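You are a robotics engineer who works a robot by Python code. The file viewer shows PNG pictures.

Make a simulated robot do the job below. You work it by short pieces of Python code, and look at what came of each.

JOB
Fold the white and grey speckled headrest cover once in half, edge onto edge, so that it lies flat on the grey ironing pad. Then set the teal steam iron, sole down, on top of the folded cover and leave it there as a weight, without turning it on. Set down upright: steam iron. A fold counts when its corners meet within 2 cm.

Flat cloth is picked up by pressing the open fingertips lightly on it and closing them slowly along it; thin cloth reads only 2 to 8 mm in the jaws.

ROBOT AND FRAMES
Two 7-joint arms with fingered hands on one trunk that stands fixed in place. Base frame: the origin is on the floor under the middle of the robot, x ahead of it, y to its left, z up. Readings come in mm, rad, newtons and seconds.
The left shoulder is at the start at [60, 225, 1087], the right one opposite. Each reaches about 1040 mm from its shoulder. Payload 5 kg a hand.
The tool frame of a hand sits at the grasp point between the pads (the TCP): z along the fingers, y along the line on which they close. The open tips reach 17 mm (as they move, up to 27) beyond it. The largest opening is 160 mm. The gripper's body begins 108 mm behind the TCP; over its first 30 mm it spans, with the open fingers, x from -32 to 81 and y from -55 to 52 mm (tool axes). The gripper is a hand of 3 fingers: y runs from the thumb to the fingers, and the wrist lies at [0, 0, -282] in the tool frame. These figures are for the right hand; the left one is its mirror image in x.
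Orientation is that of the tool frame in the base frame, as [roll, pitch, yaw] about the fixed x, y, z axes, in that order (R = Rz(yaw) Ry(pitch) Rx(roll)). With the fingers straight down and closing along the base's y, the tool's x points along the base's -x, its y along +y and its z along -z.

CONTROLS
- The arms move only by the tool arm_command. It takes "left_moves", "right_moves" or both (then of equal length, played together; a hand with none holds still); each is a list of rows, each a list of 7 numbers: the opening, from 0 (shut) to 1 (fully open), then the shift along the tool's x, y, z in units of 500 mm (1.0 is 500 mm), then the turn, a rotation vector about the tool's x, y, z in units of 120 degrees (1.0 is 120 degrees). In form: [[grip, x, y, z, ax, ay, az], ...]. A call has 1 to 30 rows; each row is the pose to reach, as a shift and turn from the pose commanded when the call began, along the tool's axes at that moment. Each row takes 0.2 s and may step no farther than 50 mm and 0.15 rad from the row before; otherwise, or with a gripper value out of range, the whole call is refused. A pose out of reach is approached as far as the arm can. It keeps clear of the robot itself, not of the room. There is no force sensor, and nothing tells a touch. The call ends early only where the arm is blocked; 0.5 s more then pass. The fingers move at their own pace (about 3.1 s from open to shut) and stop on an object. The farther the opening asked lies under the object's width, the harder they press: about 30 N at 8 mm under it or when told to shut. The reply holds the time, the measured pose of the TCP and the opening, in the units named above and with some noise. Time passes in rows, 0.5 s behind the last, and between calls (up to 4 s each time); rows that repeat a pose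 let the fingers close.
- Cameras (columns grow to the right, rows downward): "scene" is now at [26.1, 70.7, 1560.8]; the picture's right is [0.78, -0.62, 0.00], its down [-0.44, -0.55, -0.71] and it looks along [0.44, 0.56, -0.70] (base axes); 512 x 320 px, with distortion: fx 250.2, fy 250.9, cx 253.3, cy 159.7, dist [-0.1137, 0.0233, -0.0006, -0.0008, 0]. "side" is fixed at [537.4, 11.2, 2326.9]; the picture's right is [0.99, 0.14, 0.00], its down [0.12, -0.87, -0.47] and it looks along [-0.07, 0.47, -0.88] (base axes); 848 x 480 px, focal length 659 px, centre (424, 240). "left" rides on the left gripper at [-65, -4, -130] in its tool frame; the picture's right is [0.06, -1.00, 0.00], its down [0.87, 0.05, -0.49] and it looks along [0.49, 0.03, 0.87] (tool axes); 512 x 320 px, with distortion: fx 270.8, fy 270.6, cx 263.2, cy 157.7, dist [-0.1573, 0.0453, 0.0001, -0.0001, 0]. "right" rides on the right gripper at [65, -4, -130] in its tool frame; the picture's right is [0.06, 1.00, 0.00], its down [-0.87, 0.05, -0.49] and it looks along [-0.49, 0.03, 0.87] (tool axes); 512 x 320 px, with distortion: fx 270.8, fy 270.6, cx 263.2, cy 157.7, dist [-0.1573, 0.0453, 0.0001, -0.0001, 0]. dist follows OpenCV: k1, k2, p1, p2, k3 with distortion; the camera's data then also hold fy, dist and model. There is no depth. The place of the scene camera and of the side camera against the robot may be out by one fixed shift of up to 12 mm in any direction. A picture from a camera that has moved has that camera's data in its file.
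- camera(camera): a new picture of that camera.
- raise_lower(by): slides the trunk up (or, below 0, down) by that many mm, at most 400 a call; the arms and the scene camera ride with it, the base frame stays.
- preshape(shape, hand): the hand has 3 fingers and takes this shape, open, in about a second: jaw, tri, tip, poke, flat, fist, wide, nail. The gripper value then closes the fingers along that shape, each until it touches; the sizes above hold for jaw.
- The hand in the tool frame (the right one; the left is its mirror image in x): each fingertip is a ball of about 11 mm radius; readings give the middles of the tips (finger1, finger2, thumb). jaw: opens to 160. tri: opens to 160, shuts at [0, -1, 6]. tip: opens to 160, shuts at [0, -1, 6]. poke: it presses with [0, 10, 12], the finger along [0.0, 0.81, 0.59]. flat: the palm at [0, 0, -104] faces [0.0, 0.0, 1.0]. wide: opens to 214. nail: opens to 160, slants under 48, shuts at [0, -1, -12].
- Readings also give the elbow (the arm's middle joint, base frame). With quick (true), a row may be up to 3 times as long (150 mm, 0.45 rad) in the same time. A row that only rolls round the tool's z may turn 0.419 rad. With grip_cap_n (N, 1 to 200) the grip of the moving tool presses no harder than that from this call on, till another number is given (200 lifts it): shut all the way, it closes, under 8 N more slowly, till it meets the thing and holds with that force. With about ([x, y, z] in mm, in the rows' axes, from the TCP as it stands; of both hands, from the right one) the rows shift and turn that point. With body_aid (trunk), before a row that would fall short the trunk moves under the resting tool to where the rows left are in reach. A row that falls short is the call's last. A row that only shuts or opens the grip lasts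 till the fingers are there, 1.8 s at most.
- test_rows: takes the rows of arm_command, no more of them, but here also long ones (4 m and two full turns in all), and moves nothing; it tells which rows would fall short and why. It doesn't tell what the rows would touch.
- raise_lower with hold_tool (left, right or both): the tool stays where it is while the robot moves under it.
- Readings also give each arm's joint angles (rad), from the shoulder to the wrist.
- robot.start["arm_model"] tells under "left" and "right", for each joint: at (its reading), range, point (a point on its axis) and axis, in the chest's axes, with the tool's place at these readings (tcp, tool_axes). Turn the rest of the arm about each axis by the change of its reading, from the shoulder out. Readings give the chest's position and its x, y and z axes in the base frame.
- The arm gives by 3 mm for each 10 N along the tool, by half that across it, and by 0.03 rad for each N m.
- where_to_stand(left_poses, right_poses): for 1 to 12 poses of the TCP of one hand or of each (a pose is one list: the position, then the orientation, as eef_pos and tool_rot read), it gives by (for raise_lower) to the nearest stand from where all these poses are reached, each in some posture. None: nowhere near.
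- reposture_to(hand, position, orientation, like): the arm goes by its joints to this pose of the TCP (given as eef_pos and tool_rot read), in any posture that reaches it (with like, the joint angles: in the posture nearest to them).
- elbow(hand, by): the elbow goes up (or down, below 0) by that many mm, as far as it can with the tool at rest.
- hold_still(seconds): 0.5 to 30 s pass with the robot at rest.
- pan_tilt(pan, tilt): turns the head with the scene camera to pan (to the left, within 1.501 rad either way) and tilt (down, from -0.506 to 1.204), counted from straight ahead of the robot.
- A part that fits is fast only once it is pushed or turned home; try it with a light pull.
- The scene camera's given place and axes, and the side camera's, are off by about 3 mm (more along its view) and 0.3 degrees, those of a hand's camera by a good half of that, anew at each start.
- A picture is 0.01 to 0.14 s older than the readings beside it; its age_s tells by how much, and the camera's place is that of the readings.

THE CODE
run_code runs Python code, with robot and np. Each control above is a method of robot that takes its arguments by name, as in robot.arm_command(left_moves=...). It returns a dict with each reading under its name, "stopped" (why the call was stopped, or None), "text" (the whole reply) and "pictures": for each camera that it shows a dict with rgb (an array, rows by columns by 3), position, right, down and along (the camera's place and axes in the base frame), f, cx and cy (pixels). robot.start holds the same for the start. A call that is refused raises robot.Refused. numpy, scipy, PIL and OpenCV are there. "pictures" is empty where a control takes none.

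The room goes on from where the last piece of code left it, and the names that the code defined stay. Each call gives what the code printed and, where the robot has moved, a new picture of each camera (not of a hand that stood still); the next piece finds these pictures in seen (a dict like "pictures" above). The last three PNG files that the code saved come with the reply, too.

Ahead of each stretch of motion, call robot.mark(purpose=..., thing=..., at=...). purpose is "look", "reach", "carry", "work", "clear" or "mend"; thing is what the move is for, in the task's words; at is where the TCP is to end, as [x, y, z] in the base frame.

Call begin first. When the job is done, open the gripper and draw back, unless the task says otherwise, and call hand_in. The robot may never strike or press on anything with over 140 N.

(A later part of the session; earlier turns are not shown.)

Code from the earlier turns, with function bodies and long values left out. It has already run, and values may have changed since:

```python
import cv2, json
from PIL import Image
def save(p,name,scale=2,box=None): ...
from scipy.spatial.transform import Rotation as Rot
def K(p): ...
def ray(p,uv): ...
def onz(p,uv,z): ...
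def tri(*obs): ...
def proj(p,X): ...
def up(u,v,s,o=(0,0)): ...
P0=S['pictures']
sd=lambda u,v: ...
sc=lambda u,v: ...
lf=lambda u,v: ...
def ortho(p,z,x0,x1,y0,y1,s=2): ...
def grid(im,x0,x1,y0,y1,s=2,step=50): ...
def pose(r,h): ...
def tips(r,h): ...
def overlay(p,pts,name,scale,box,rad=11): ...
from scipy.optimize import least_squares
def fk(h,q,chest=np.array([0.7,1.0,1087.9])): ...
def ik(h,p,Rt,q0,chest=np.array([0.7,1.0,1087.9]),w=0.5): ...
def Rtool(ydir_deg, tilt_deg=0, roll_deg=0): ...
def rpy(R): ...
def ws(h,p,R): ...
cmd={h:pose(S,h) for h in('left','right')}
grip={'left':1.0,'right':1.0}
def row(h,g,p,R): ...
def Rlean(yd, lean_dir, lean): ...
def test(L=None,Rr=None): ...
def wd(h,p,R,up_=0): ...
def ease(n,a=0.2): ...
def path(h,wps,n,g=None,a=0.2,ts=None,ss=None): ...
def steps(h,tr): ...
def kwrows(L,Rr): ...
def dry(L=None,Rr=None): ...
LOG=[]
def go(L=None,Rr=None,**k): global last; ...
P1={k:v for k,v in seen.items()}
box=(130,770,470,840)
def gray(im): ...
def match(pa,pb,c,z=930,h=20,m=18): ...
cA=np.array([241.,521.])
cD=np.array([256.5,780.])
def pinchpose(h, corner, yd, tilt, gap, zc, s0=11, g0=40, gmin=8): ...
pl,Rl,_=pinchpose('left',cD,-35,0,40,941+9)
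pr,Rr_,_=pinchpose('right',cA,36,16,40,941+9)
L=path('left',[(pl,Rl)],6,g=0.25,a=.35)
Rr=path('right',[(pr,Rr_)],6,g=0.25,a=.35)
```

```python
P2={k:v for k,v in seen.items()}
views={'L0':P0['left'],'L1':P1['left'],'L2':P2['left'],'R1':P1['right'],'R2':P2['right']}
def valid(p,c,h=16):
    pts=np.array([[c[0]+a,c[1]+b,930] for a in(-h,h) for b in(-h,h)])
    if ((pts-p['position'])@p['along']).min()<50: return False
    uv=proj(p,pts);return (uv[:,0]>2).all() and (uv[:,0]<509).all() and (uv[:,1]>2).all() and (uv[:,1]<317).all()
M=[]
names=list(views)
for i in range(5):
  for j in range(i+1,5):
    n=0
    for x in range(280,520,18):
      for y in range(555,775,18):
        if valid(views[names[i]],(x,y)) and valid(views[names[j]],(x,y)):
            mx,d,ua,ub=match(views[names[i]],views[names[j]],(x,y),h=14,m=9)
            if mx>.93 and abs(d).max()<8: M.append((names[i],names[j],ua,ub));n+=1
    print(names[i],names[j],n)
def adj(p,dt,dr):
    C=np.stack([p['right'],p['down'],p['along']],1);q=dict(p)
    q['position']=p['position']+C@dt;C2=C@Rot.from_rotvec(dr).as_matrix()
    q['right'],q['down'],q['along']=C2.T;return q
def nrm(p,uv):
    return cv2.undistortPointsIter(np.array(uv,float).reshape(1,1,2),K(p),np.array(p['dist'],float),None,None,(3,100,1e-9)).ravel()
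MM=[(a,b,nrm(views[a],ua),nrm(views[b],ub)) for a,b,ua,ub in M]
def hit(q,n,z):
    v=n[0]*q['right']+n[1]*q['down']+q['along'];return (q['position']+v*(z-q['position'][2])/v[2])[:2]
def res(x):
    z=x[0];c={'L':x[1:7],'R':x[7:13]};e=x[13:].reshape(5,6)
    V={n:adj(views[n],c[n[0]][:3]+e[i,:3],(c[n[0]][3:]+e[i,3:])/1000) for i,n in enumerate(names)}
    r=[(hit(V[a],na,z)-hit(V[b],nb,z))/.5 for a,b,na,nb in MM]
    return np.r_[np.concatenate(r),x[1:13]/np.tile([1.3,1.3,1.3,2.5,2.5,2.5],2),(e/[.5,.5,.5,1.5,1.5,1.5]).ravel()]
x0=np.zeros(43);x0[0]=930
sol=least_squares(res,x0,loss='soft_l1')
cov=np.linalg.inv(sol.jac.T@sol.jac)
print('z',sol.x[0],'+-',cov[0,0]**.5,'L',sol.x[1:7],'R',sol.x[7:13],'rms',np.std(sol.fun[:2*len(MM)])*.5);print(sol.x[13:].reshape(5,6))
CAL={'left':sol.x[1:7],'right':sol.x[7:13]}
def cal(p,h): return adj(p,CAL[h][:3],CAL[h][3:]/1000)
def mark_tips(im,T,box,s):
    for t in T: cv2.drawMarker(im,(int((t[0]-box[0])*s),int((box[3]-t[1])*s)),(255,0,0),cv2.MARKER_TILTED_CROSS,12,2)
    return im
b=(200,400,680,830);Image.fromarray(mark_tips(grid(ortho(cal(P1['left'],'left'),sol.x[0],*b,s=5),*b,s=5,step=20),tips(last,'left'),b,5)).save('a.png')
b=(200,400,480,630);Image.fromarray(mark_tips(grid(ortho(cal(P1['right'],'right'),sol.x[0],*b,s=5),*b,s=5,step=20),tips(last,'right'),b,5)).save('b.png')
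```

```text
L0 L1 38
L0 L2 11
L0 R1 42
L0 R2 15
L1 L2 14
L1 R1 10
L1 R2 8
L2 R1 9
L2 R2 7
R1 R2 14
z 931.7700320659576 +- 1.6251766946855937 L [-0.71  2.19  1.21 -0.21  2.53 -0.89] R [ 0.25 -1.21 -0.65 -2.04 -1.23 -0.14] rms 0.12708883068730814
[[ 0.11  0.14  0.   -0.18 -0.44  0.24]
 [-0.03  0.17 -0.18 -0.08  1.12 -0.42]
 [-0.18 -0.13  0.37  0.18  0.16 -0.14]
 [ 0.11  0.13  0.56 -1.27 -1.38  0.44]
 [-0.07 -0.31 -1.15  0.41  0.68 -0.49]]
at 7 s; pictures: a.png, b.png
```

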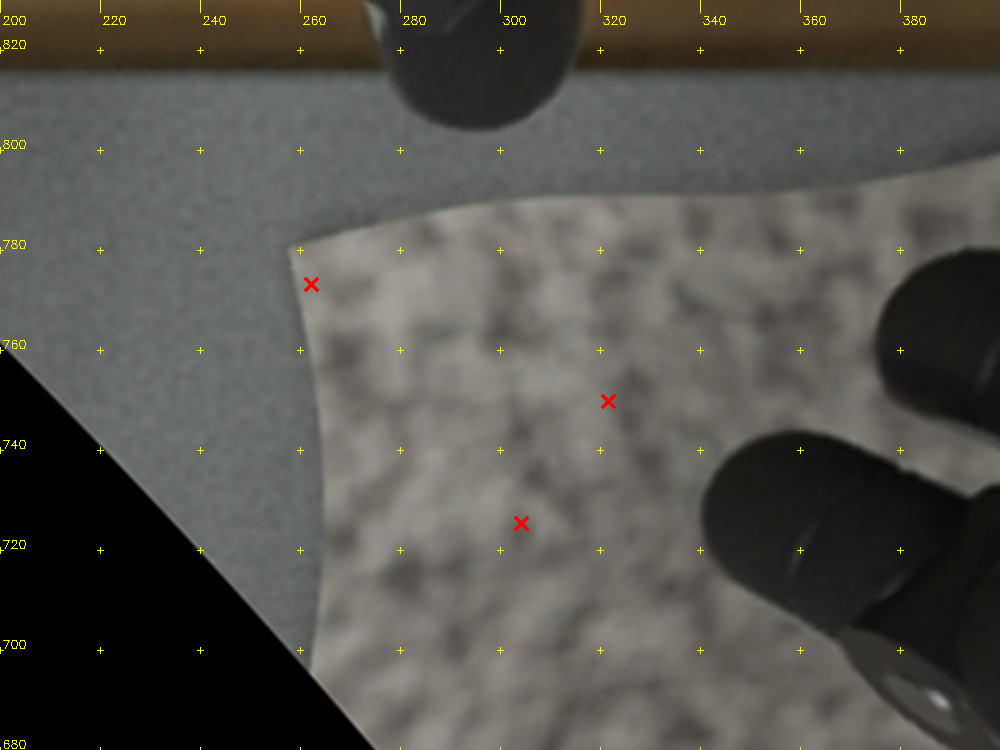

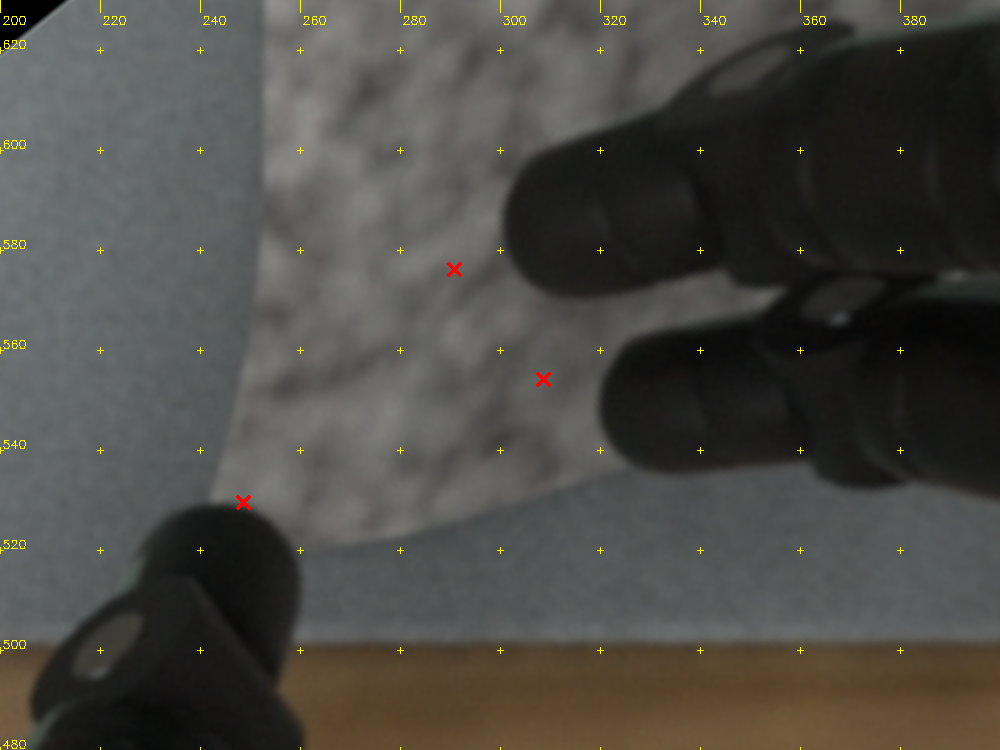

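```python
cmd['left']=(cmd['left'][0]+np.array([-2.6,-0.3,-1.1]),cmd['left'][1])
cmd['right']=(cmd['right'][0]+np.array([0,1.3,0.9]),cmd['right'][1])
cD=np.array([258.5,780.]);cA=np.array([241.5,521.5])
zc=940.3
pl,Rl,_=pinchpose('left',cD,-35,0,40,zc,s0=12)
pr,Rr_,_=pinchpose('right',cA,36,16,40,zc,s0=12)
L=path('left',[(pl,Rl)],4,g=0.25,a=.3);Rr=path('right',[(pr,Rr_)],4,g=0.25,a=.3)
robot.mark(purpose='reach',thing='headrest cover',at=pl.round().tolist())
r=go(L,Rr)
```

```text
left pos [295.5 755.2 948.6] err [1.03 0.38 2.79] rot err deg [ 0.11  0.15 -0.17] gap 40.1
   tips tool [[-14.9, 29.8, 5.5], [15.0, 30.0, 6.0], [-0.2, -32.0, 5.8]] 
   tips base [[311.3, 725.8, 943.5], [328.7, 750.1, 943.0], [269.3, 773.4, 942.4]] elbow [157.7, 470.5, 1390.0] q [0.806, 0.321, -0.379, 1.531, -0.333, 1.166, -2.077]
right pos [276.4 545.8 951.5] err [-0.92 -0.58  3.82] rot err deg [ 0.06  0.29 -0.06] gap 41.0
   tips tool [[14.3, 29.1, 6.0], [-14.8, 30.6, 5.8], [-0.4, -31.6, 4.7]] 
   tips base [[291.7, 575.0, 952.0], [309.3, 553.2, 944.2], [250.2, 528.9, 944.4]] elbow [195.2, 131.2, 1219.8] q [-1.23, 1.464, 0.01, 0.552, -0.358, 1.457, 0.194]
stopped None t 8.8 chest [0.2, 0.6, 1088.0]
at 9 s; pictures: scene, right, left, side
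```

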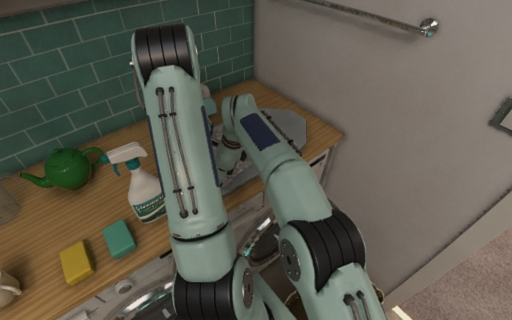

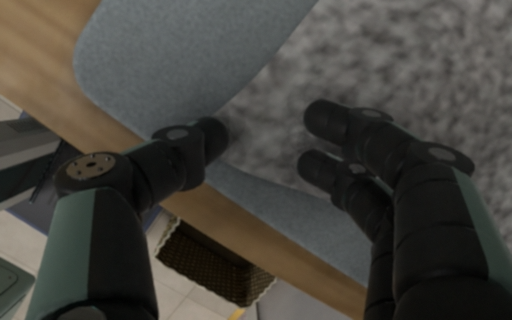

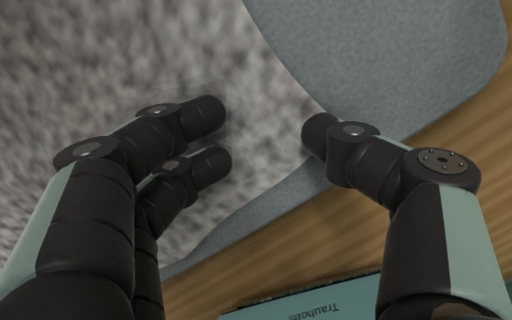

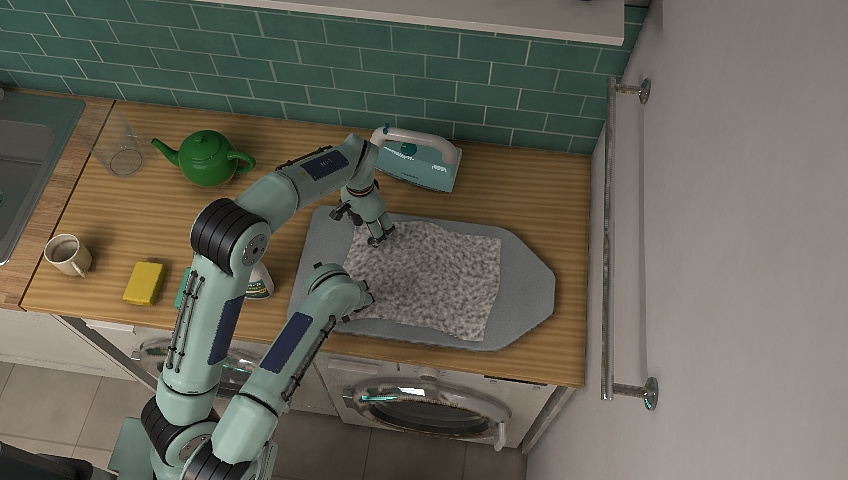

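```python
gaps=list(np.linspace(36,0,10))+[0,0]
L=[(g/160,)+pinchpose('left',cD,-35,0,g,940.5,s0=12)[:2] for g in gaps]
Rr=[(g/160,)+pinchpose('right',cA,36,16,g,941.2,s0=12)[:2] for g in gaps]
robot.mark(purpose='work',thing='headrest cover',at=L[-1][1].round().tolist())
r=go(L,Rr)
```

```text
left pos [313.2 743.5 947.4] err [2.43 0.1  1.26] rot err deg [-0.17  0.16 -0.11] gap 8.9
   tips tool [[-14.6, 9.8, 4.1], [14.6, 10.9, 4.4], [0.3, -10.6, 2.7]] 
   tips base [[312.9, 725.8, 943.7], [330.6, 749.1, 943.3], [304.8, 749.8, 944.4]] elbow [163.1, 467.6, 1392.2] q [0.784, 0.319, -0.367, 1.543, -0.328, 1.162, -2.049]
right pos [293.4 558.4 952.5] err [0.17 0.69 3.29] rot err deg [ 0.32 -0.26  0.17] gap 0.0
   tips tool [[14.0, 4.0, 5.8], [-14.8, 5.0, 5.8], [-0.4, -3.6, 4.0]] 
   tips base [[288.6, 573.3, 951.6], [305.8, 551.5, 943.8], [290.6, 557.4, 948.0]] elbow [191.8, 128.0, 1236.9] q [-1.241, 1.429, -0.003, 0.628, -0.349, 1.306, 0.264]
stopped None t 11.7 chest [0.6, 1.2, 1087.9]
at 12 s; pictures: scene, right, left, side
```

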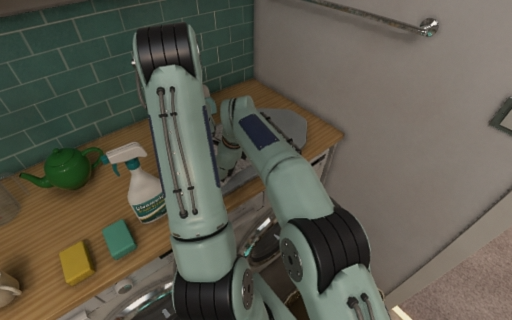

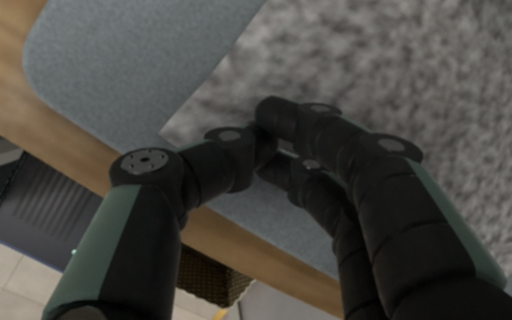

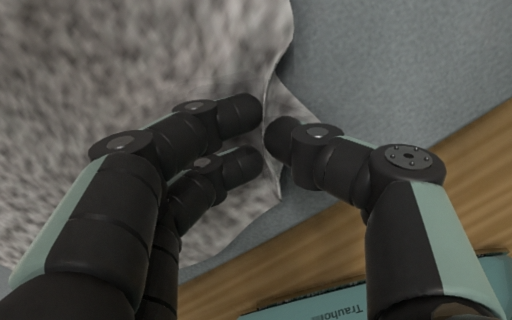

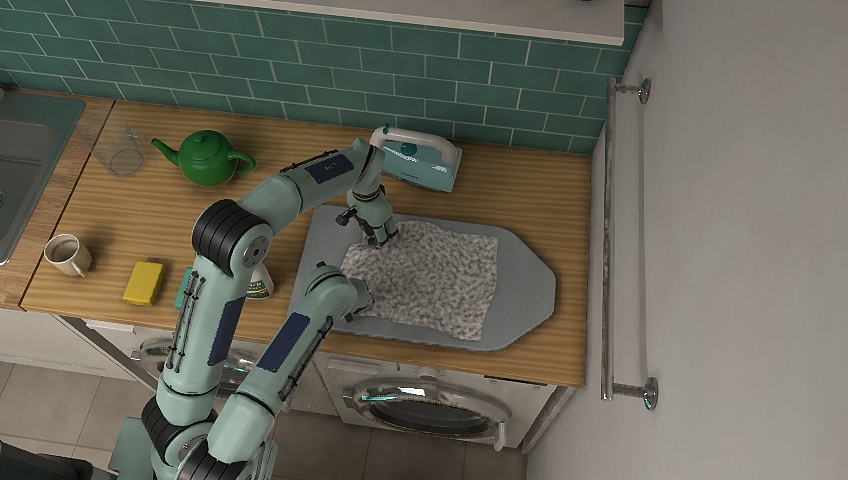

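```python
P3={k:v for k,v in seen.items()}
def bright(p,g=0.7):
    q=dict(p);q['rgb']=(255*(p['rgb']/255.)**g).astype(np.uint8);return q
save(bright(P3['left']),'a.png',5,(150,0,400,250))
save(bright(P3['right']),'b.png',5,(130,30,380,250))
box=(130,770,470,840)
Image.fromarray(grid(ortho(P3['side'],930,*box,s=2),*box,s=2)).save('c.png')
print(onz(cal(P3['right'],'right'),(160,134),932))
```

```text
[243.66 525.8  932.  ]
at 12 s; pictures: a.png, b.png, c.png
```

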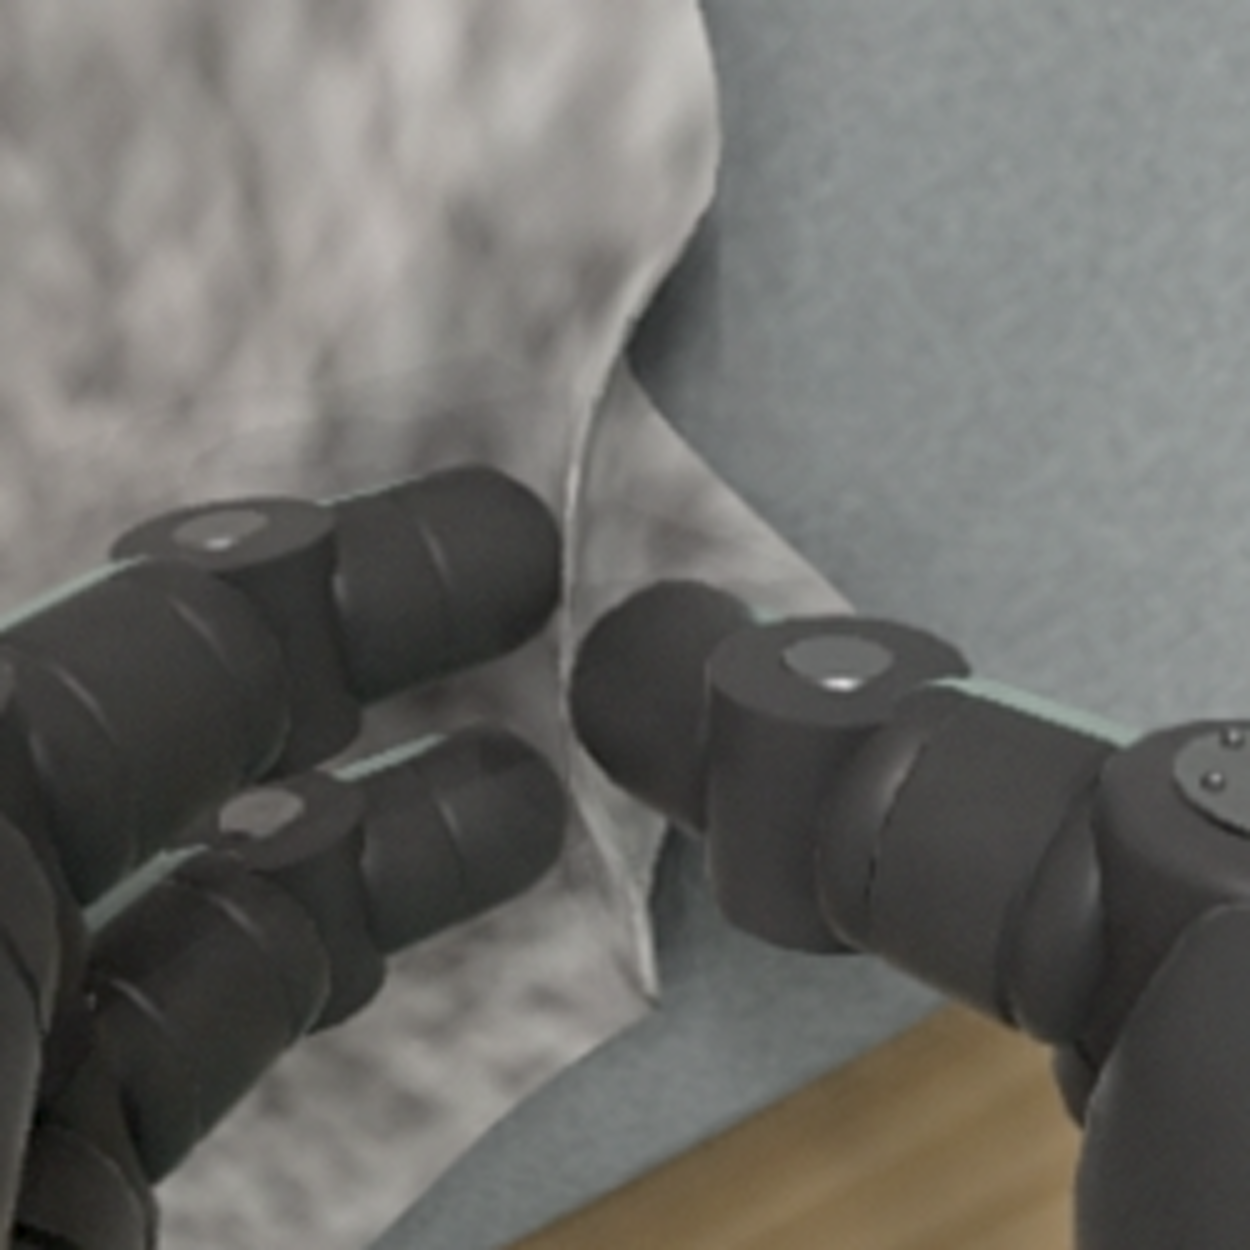

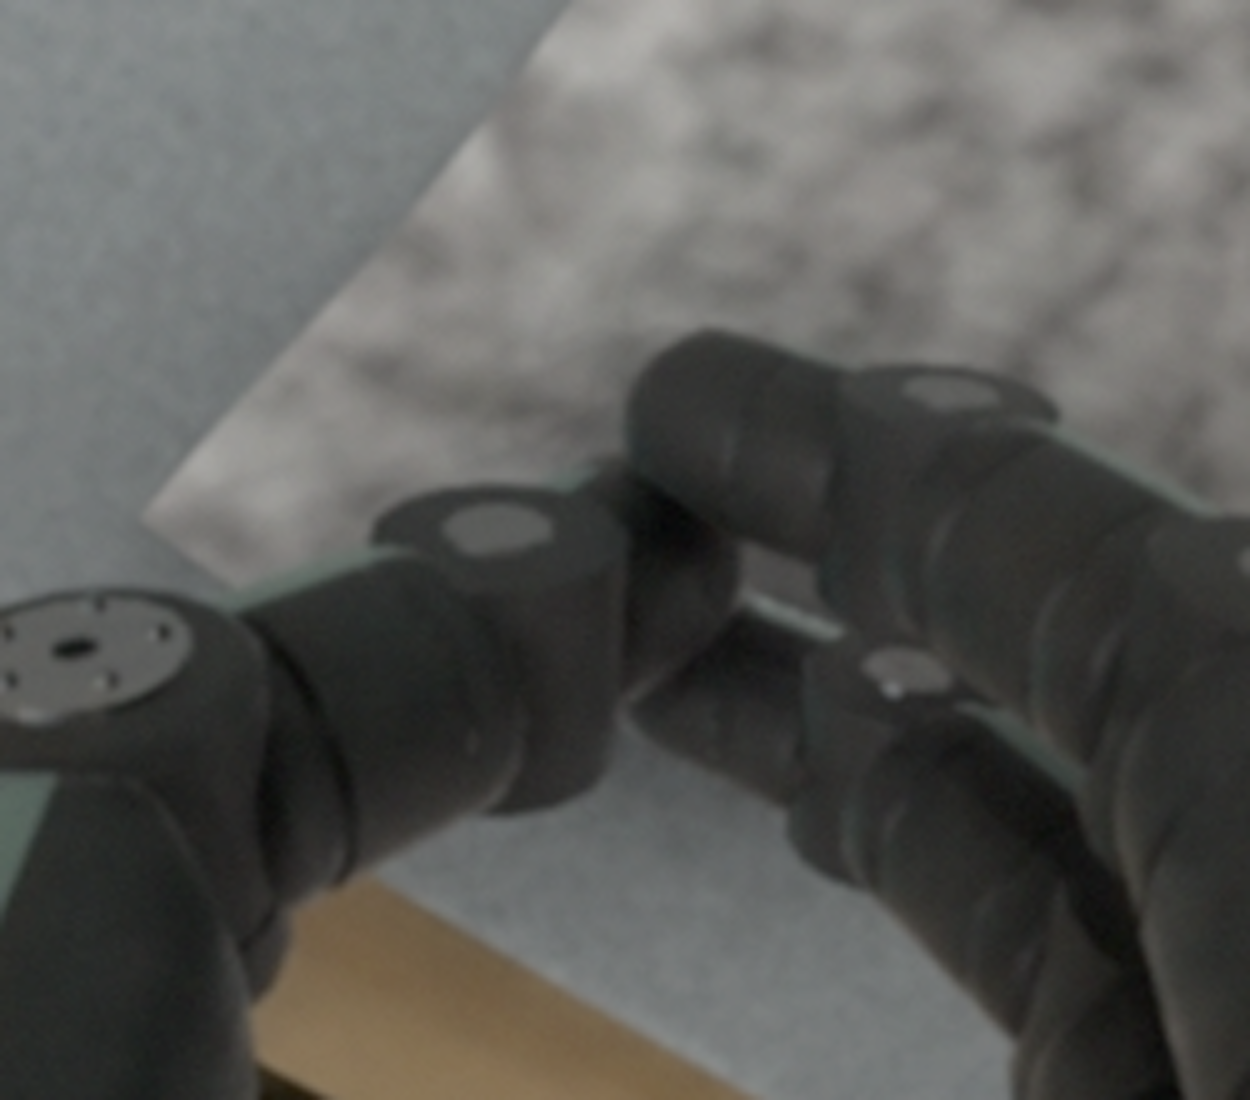

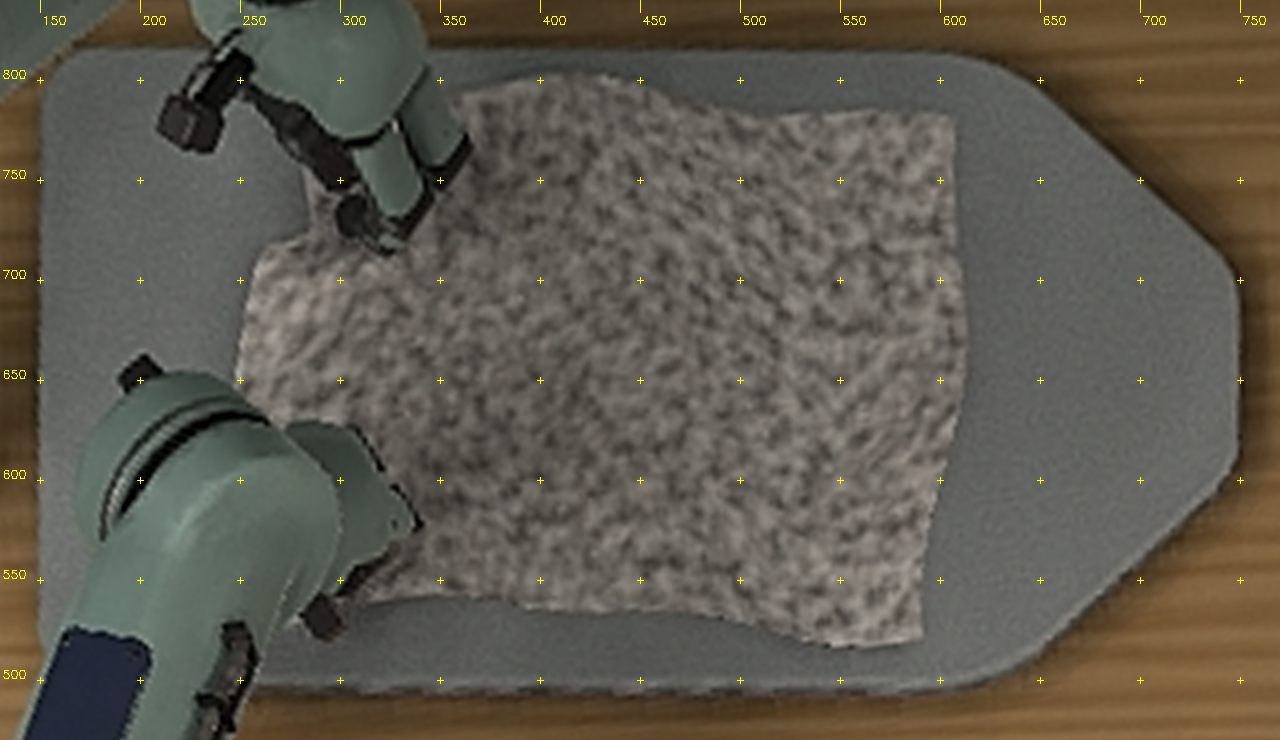

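```python
from scipy.optimize import brentq
def pinchpose2(corner,yd,tilt,gap,zc,s0=12,g0=40,gmin=6,bias=1.5):
    d=np.array([np.cos(np.radians(yd)),np.sin(np.radians(yd))])
    def tp(g): return np.array([-0.3,-12-g/2,4.6]),np.array([-14.8,11+g/2,5.9]),np.array([0,11+g/2,6.])
    th,fl,fm=tp(max(gap,gmin))
    ro=brentq(lambda a:(Rtool(yd,tilt,a)@(th-fl))[2]+bias,-30,30)
    R=Rtool(yd,tilt,ro);th2,fl2,fm=tp(gap)
    xy=corner+d*(s0+23+g0)-(R@fm)[:2]
    return np.r_[xy,zc-(R@th)[2]],R,ro
cA=np.array([243.7,525.5])
TL=15
pr,Rr_,ro=pinchpose2(cA,36,TL,40,940.2);print(pr,ro,wd('right',pr,Rr_))
p0,R0=cmd['right']
tr=path('right',[(p0+[-2,-1.5,9],R0),(pr+[0,0,9],Rr_),(pr,Rr_)],9,g=0.25,a=0,ts=[0,.25,.7,1])
tr[0]=(0.0,)+tr[0][1:]
print([t[1].round(1).tolist() for t in tr],[round(wd('right',t[1],t[2])) for t in tr])
robot.mark(purpose='mend',thing='headrest cover',at=pr.round().tolist())
r=go(None,tr)
```

```text
[279.33 550.53 948.  ] -6.133019879755983 748.6752153628489
[[292.8, 557.2, 953.8], [291.7, 556.5, 957.5], [289.3, 555.2, 959.7], [286.0, 553.6, 960.3], [282.6, 552.0, 959.6], [279.9, 550.8, 957.7], [278.6, 550.2, 955.0], [278.6, 550.2, 951.6], [279.3, 550.5, 948.0]] [742, 742, 743, 746, 748, 750, 750, 749, 749]
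right pos [276.9 549.6 951.9] err [-2.43 -0.93  3.9 ] rot err deg [0.19 0.44 0.  ] gap 41.7
   tips tool [[15.2, 31.1, 6.8], [-14.5, 31.1, 5.8], [0.0, -31.7, 4.2]] 
   tips base [[293.4, 580.8, 952.5], [310.2, 557.3, 945.6], [250.6, 532.9, 944.7]] elbow [191.2, 132.5, 1213.1] q [-1.243, 1.482, -0.005, 0.511, -0.372, 1.473, 0.195]
stopped None t 15.3 chest [0.4, 0.8, 1088.0]
at 16 s; pictures: scene, right, side
```

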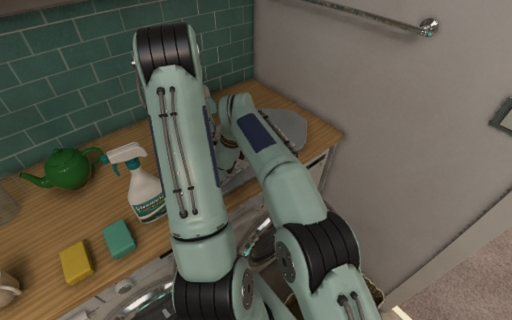

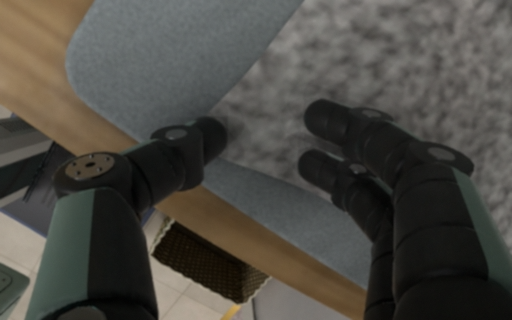

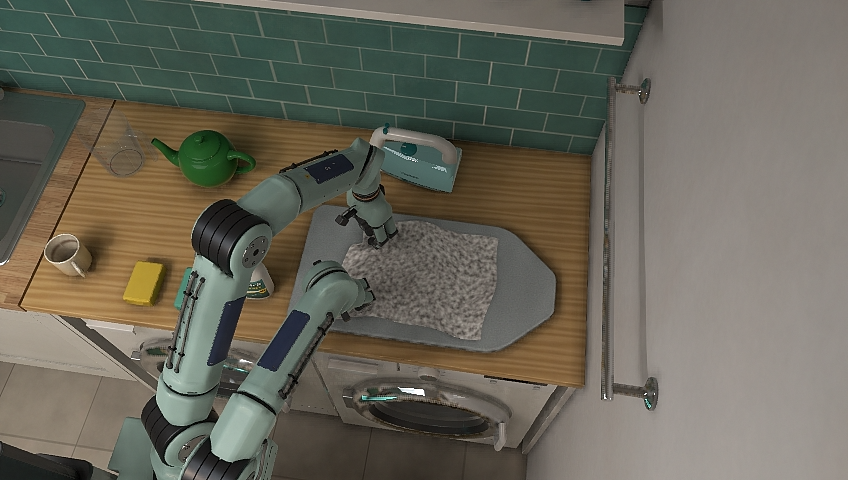

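```python
P4={k:v for k,v in seen.items()}
gaps=[36,32,28,24,20]
Rr=[(g/160,)+pinchpose2(cA,36,TL,g,940.2,bias=2.0)[:2] for g in gaps]
robot.mark(purpose='work',thing='headrest cover',at=Rr[-1][1].round().tolist())
r=go(None,Rr)
```

```text
right pos [287.2 556.2 950.5] err [ 0.03 -0.12  2.27] rot err deg [ 0.07  0.02 -0.07] gap 18.7
   tips tool [[14.6, 20.1, 5.9], [-15.3, 21.4, 6.5], [-0.6, -17.8, 4.6]] 
   tips base [[295.4, 580.3, 952.0], [313.4, 557.8, 943.8], [272.8, 547.5, 943.1]] elbow [185.0, 131.3, 1230.3] q [-1.255, 1.442, -0.014, 0.604, -0.361, 1.342, 0.265]
stopped None t 17.9 chest [0.7, 1.0, 1088.0]
at 18 s; pictures: scene, right, side
```

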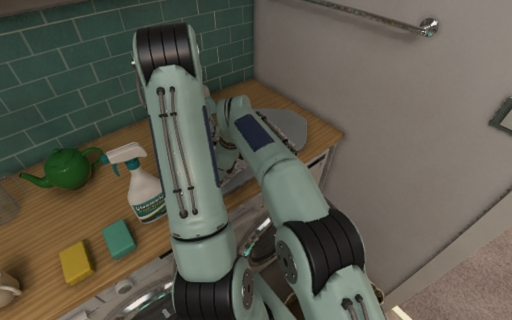

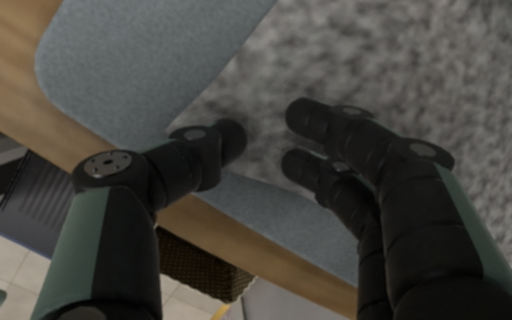

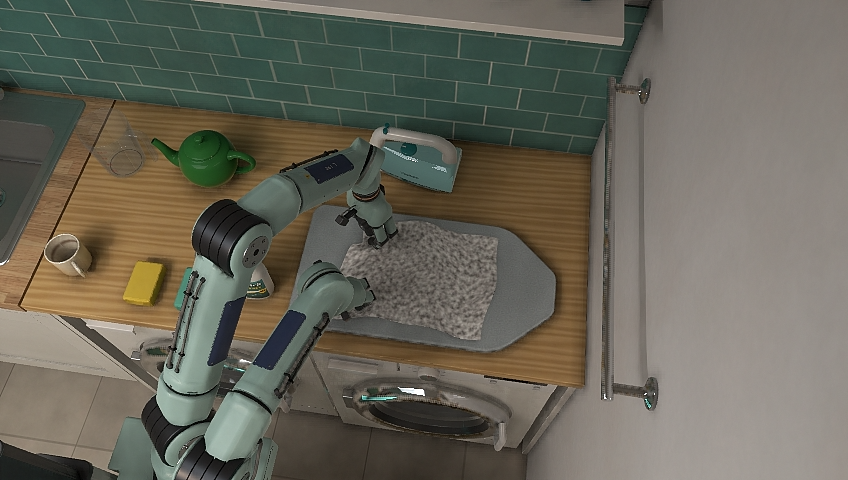

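```python
P5={k:v for k,v in seen.items()}
b=(210,370,490,650)
ims=[]
for P,rr in((P2,LOG[1]),(P3,LOG[3]),(P4,LOG[4]),(P5,LOG[5])):
    ims.append(mark_tips(grid(ortho(bright(cal(P['right'],'right')),932,*b,s=4),*b,s=4,step=20),tips(rr,'right'),b,4))
Image.fromarray(np.vstack([np.hstack(ims[:2]),np.hstack(ims[2:])])).save('a.png')
for c in[(270,590),(270,570),(290,620),(330,630),(265,550),(285,545)]:
    print(c,[ (round(m[0],2),m[1]) for m in [match(cal(P4['right'],'right'),cal(P5['right'],'right'),c,z=932,h=9,m=12)]])
save(bright(P5['right']),'b.png',5,(130,30,380,250))
```

```text
(270, 590) [(0.97, array([-0.91,  0.24], dtype=float32))]
(270, 570) [(0.89, array([-1.08, -0.94], dtype=float32))]
(290, 620) [(0.98, array([0.68, 0.91], dtype=float32))]
(330, 630) [(0.98, array([0.33, 0.4 ], dtype=float32))]
(265, 550) [(0.51, array([-10.5,  12. ]))]
(285, 545) [(0.52, array([-6.58, 10.68], dtype=float32))]
at 18 s; pictures: a.png, b.png
```

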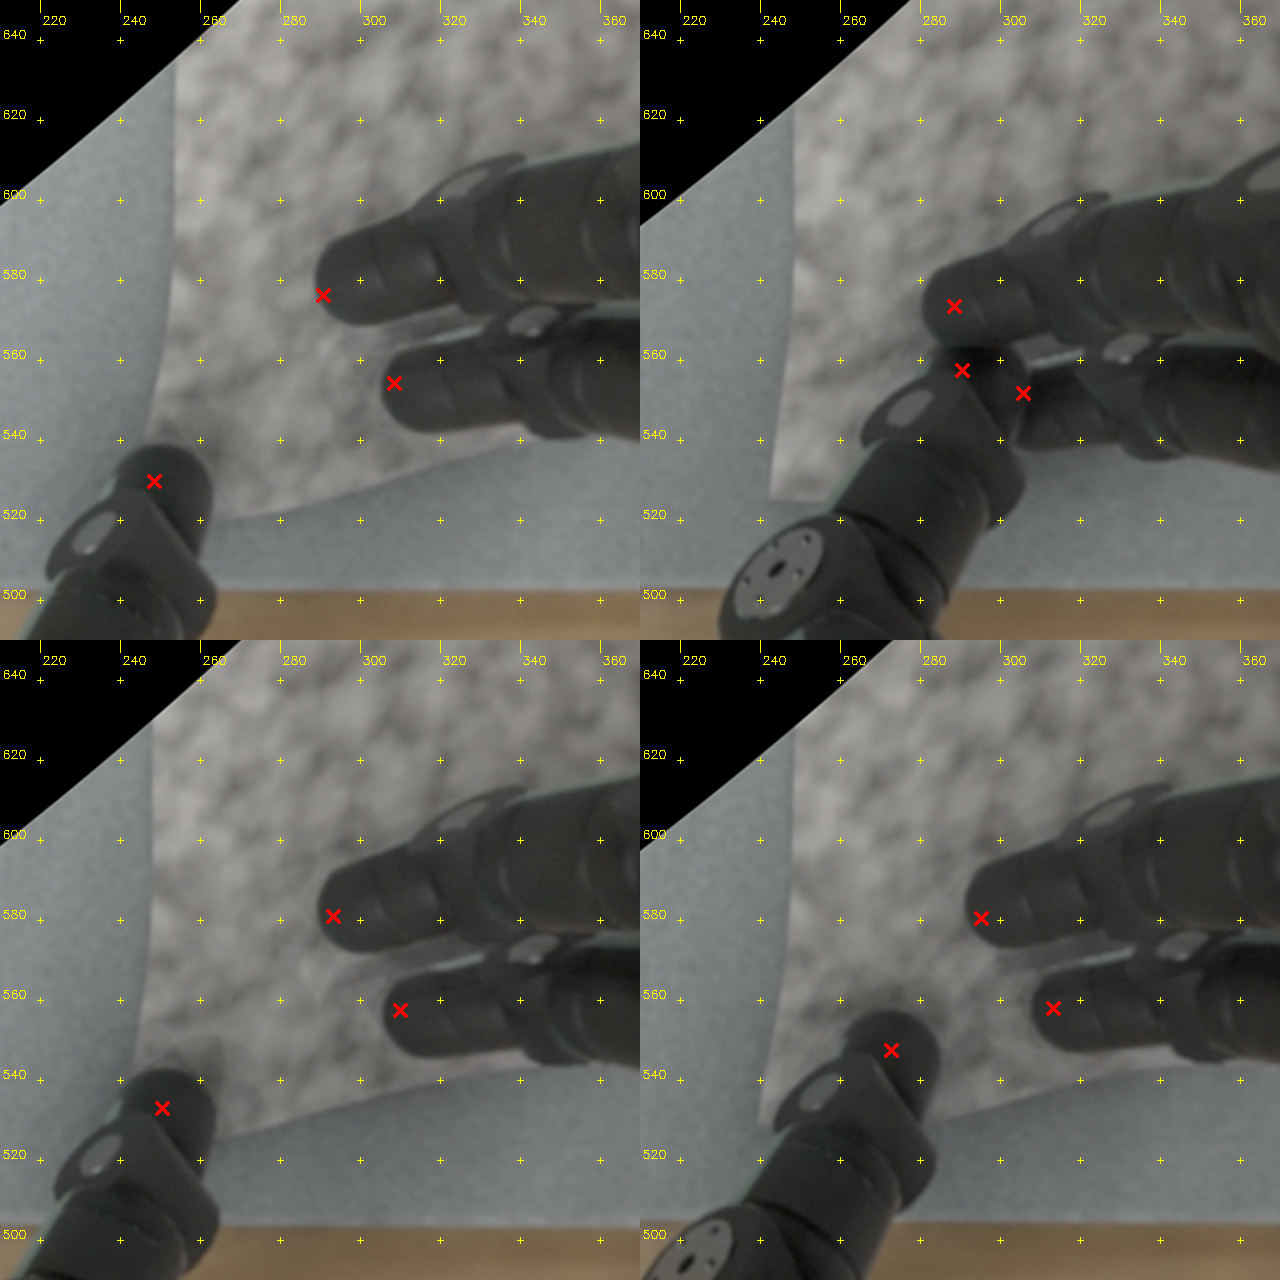

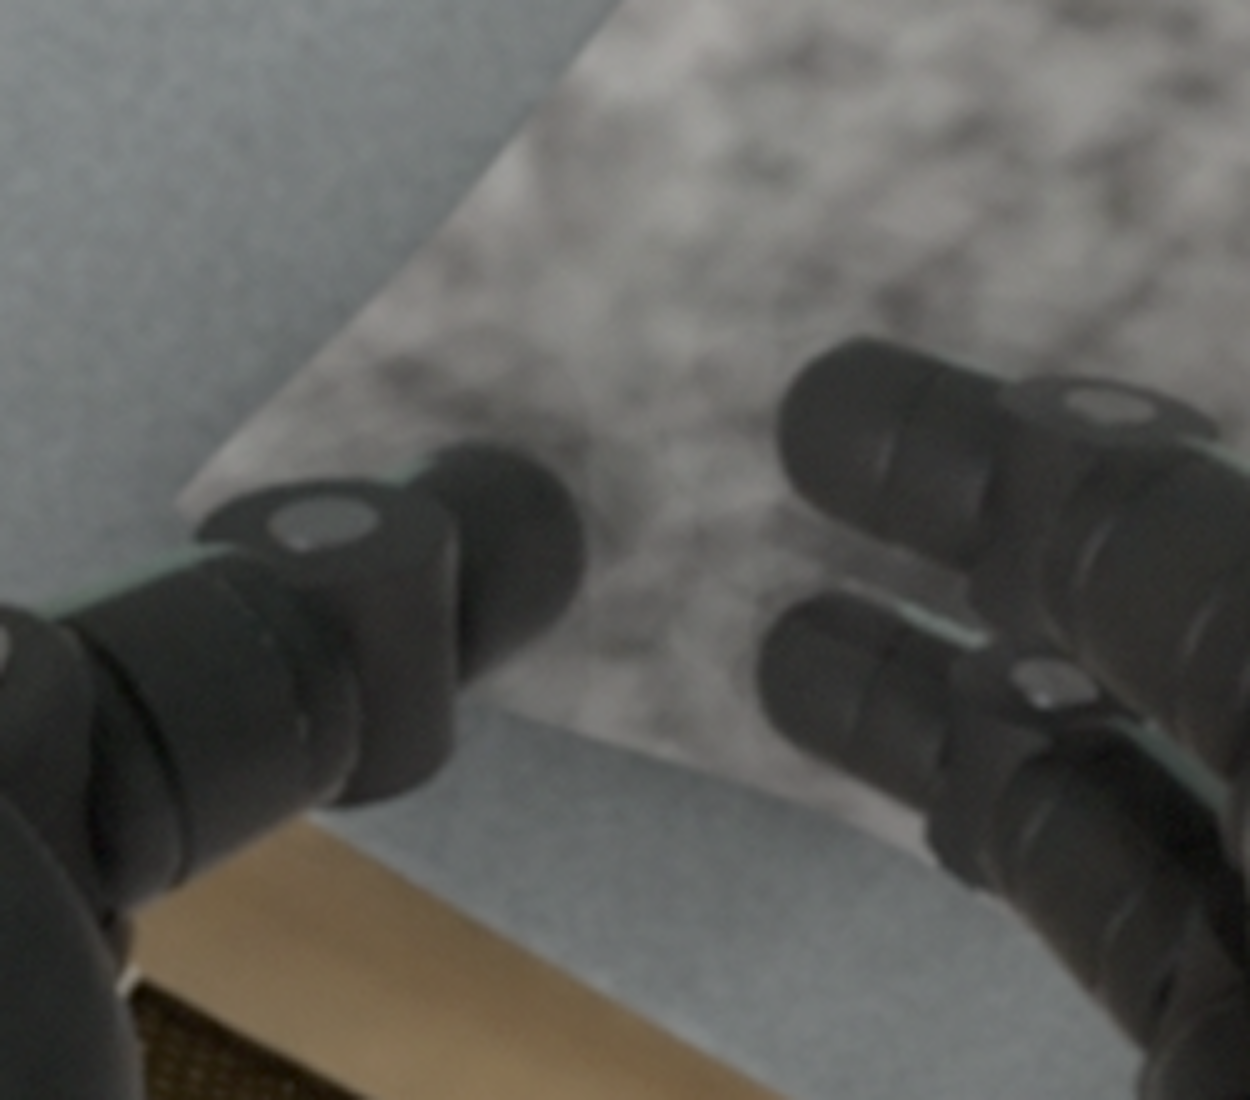

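```python
def pinchpose3(anchor,yd,tilt,gap,zf,gmin=6,bias=2.3):
    # anchor: xy of the middle between the two fingers; zf: height of the lower finger's centre
    def tp(g): return np.array([-0.3,-12-g/2,4.5]),np.array([-14.8,11+g/2,6.0]),np.array([0,11+g/2,6.])
    th,fl,fm=tp(max(gap,gmin))
    ro=brentq(lambda a:(Rtool(yd,tilt,a)@(th-fl))[2]+bias,-30,30)
    R=Rtool(yd,tilt,ro);th2,fl2,fm=tp(gap)
    return np.r_[np.array(anchor)-(R@fm)[:2],zf-(R@fl2)[2]],R,ro
anc=(322,566.5);YD=12
for TL in (12,13,14,15):
    print(TL,[ (round(wd('right',*pinchpose3(anc,YD,TL,g,940)[:2])),round(pinchpose3(anc,YD,TL,g,940)[2],1)) for g in(65,30,6,0)])
TL=14.5
pr,Rr_,ro=pinchpose3(anc,YD,TL,65,940.3)
p0,R0=cmd['right']
tr=path('right',[(p0+[0,0,9],R0),(pr+[0,0,11],Rr_),(pr,Rr_)],10,g=65/160,a=0,ts=[0,.2,.72,1])
tr[0]=(grip['right'],)+tr[0][1:]
print([t[1].round(1).tolist() for t in tr],[round(wd('right',t[1],t[2])) for t in tr])
dry(None,tr)
```

```text
12 [(760, -4.5), (762, -7.5), (753, -13.7), (754, -13.7)]
13 [(756, -4.7), (757, -7.8), (748, -14.3), (749, -14.3)]
14 [(751, -4.9), (752, -8.1), (742, -14.9), (744, -14.9)]
15 [(746, -5.1), (747, -8.4), (737, -15.4), (738, -15.4)]
[[287.4, 556.3, 953.1], [287.2, 556.3, 957.2], [286.1, 556.4, 960.0], [284.5, 556.5, 961.3], [282.5, 556.6, 961.3], [280.7, 556.7, 960.0], [279.4, 556.8, 957.7], [278.8, 556.9, 954.4], [278.9, 556.9, 950.5], [279.2, 556.8, 946.1]] [743, 744, 745, 746, 748, 749, 751, 750, 750, 749]
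R steps (np.float64(4.9), 0.1)
every row is in reach
right fingertips at the last pose, as now bent (base frame): [[296.0, 575.0, 945.0], [303.0, 547.0, 938.0], [258.0, 553.0, 940.0]]
at 18 s; pictures: scene, side
```

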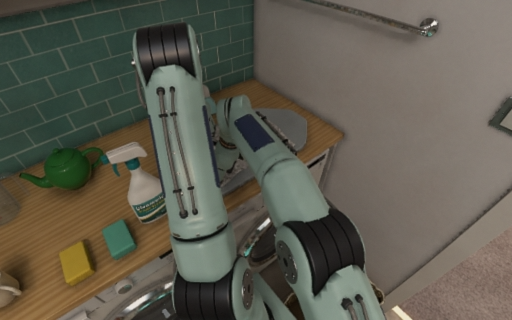

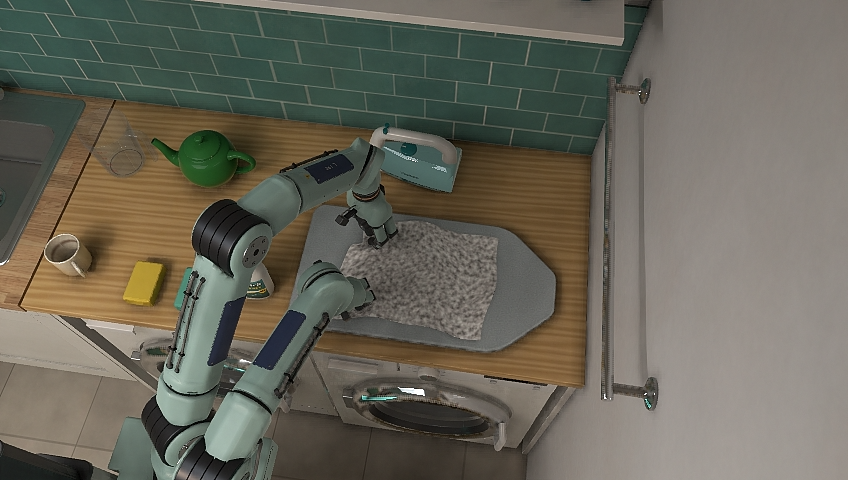

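```python
robot.mark(purpose='mend',thing='headrest cover',at=pr.round().tolist())
r=go(None,tr)
p=robot.camera(camera='right')['pictures']['right']
b=(210,370,490,650)
Image.fromarray(mark_tips(grid(ortho(bright(cal(p,'right')),932,*b,s=6),*b,s=6,step=20),tips(r,'right'),b,6)).save('a.png')
```

```text
right pos [277.3 555.4 951.7] err [-1.92 -1.44  5.55] rot err deg [-0.02  0.34 -0.38] gap 63.5
   tips tool [[15.2, 42.7, 6.4], [-14.4, 41.2, 6.4], [0.2, -43.7, 3.1]] 
   tips base [[316.4, 579.1, 952.7], [320.7, 550.8, 945.1], [234.5, 548.6, 945.4]] elbow [167.8, 142.3, 1218.6] q [-1.312, 1.478, -0.112, 0.531, -0.346, 1.431, 0.665]
stopped None t 20.7 chest [0.4, 0.8, 1088.0]
at 21 s; pictures: scene, right, side, a.png
```

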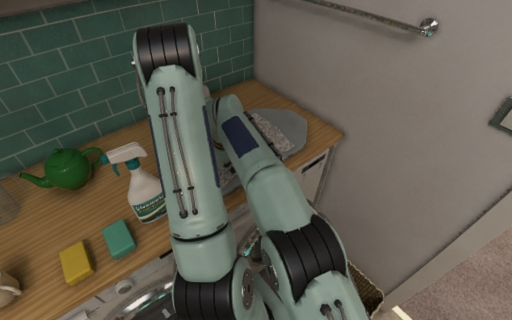

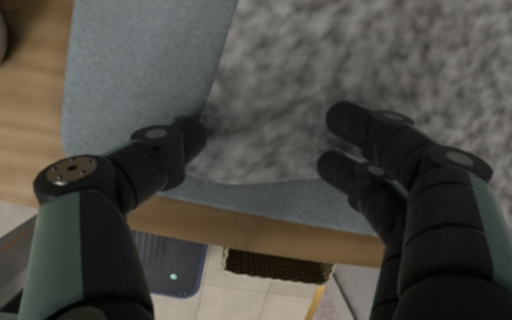

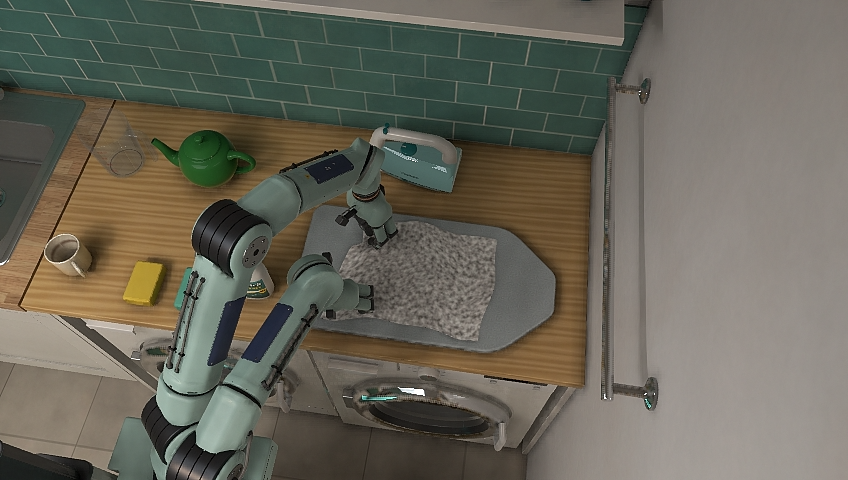

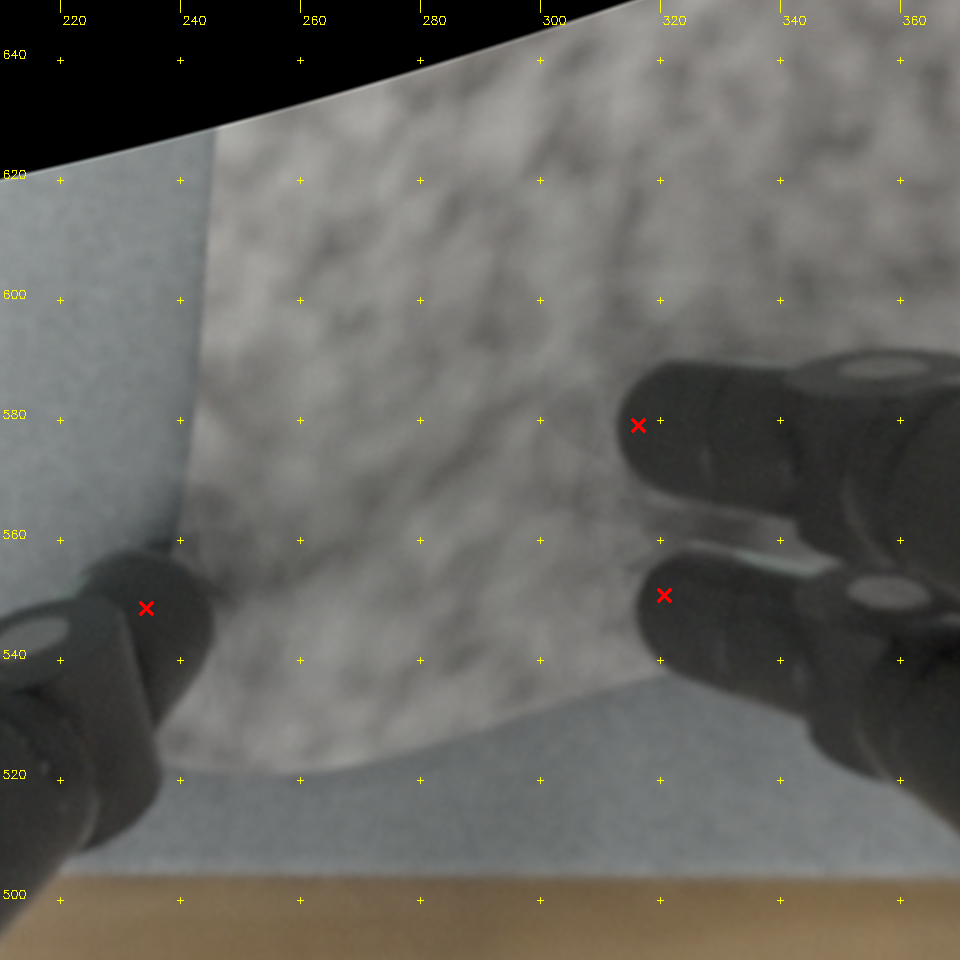

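```python
def simfit(pa,pb,cs,z=932):
    A=[];B=[]
    for c in cs:
        mx,d,_,_=match(pa,pb,c,z=z,h=10,m=12)
        if mx>.9: A.append(c);B.append(np.array(c)+d)
    A=np.array(A,np.float32);B=np.array(B,np.float32)
    M_,inl=cv2.estimateAffinePartial2D(A,B,ransacReprojThreshold=0.8)
    s=np.hypot(M_[0,0],M_[1,0]);c=A.mean(0)
    return len(A),int(inl.sum()),round(s,4),round(np.degrees(np.arctan2(M_[1,0],M_[0,0])),2),(M_[:,:2]@c+M_[:,2]-c).round(1),round((pb['position'][2]-z)*(s-1),1)
cs=[(x,y) for x in range(268,400,12) for y in range(545,680,12)]
ref=cal(P1['right'],'right')
for n,pb in (('P2 hover',P2['right']),('P3 shut',P3['right']),('P4',P4['right']),('P5',P5['right']),('now',p)):
    print(n,simfit(ref,cal(pb,'right'),cs))
for i in range(3):
    rr=robot.camera(camera='right');print(rr['right_eef_pos'],rr['right_fingertips'],rr['left_eef_pos'],rr['left_finger_gap'])
save(bright(p,.5),'a.png',6,(110,80,260,230))
save(bright(P1['scene'],.7),'b.png',10,(190,110,290,200))
save(bright(P0['scene'],.7),'c.png',14,(400,130,470,195))
```

```text
P2 hover (51, 49, np.float64(0.9878), np.float64(-0.08), array([ 0.1, -1.7]), np.float64(-2.1))
P3 shut (41, 39, np.float64(0.9743), np.float64(-0.28), array([-5.4,  0.4]), np.float64(-4.1))
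P4 (56, 45, np.float64(0.976), np.float64(-0.39), array([-5.3,  1.4]), np.float64(-3.9))
P5 (47, 36, np.float64(0.9882), np.float64(-0.81), array([-5. ,  1.7]), np.float64(-1.9))
now (29, 14, np.float64(0.9939), np.float64(-0.46), array([-11.,  -2.]), np.float64(-1.0))
Traceback (most recent call last):
  File "code25", line 16, in <module>
    rr=robot.camera(camera='right');print(rr['right_eef_pos'],rr['right_fingertips'],rr['left_eef_pos'],rr['left_finger_gap'])
                                          ~~^^^^^^^^^^^^^^^^^
KeyError: 'right_eef_pos'
at 21 s; pictures: none, as the robot has not moved
```

```python
save(bright(p,.5),'a.png',6,(110,80,260,230))
save(bright(P1['scene'],.7),'b.png',10,(190,110,290,200))
save(bright(P0['scene'],.7),'c.png',14,(400,130,470,195))
```

```text
at 21 s; pictures: a.png, b.png, c.png
```

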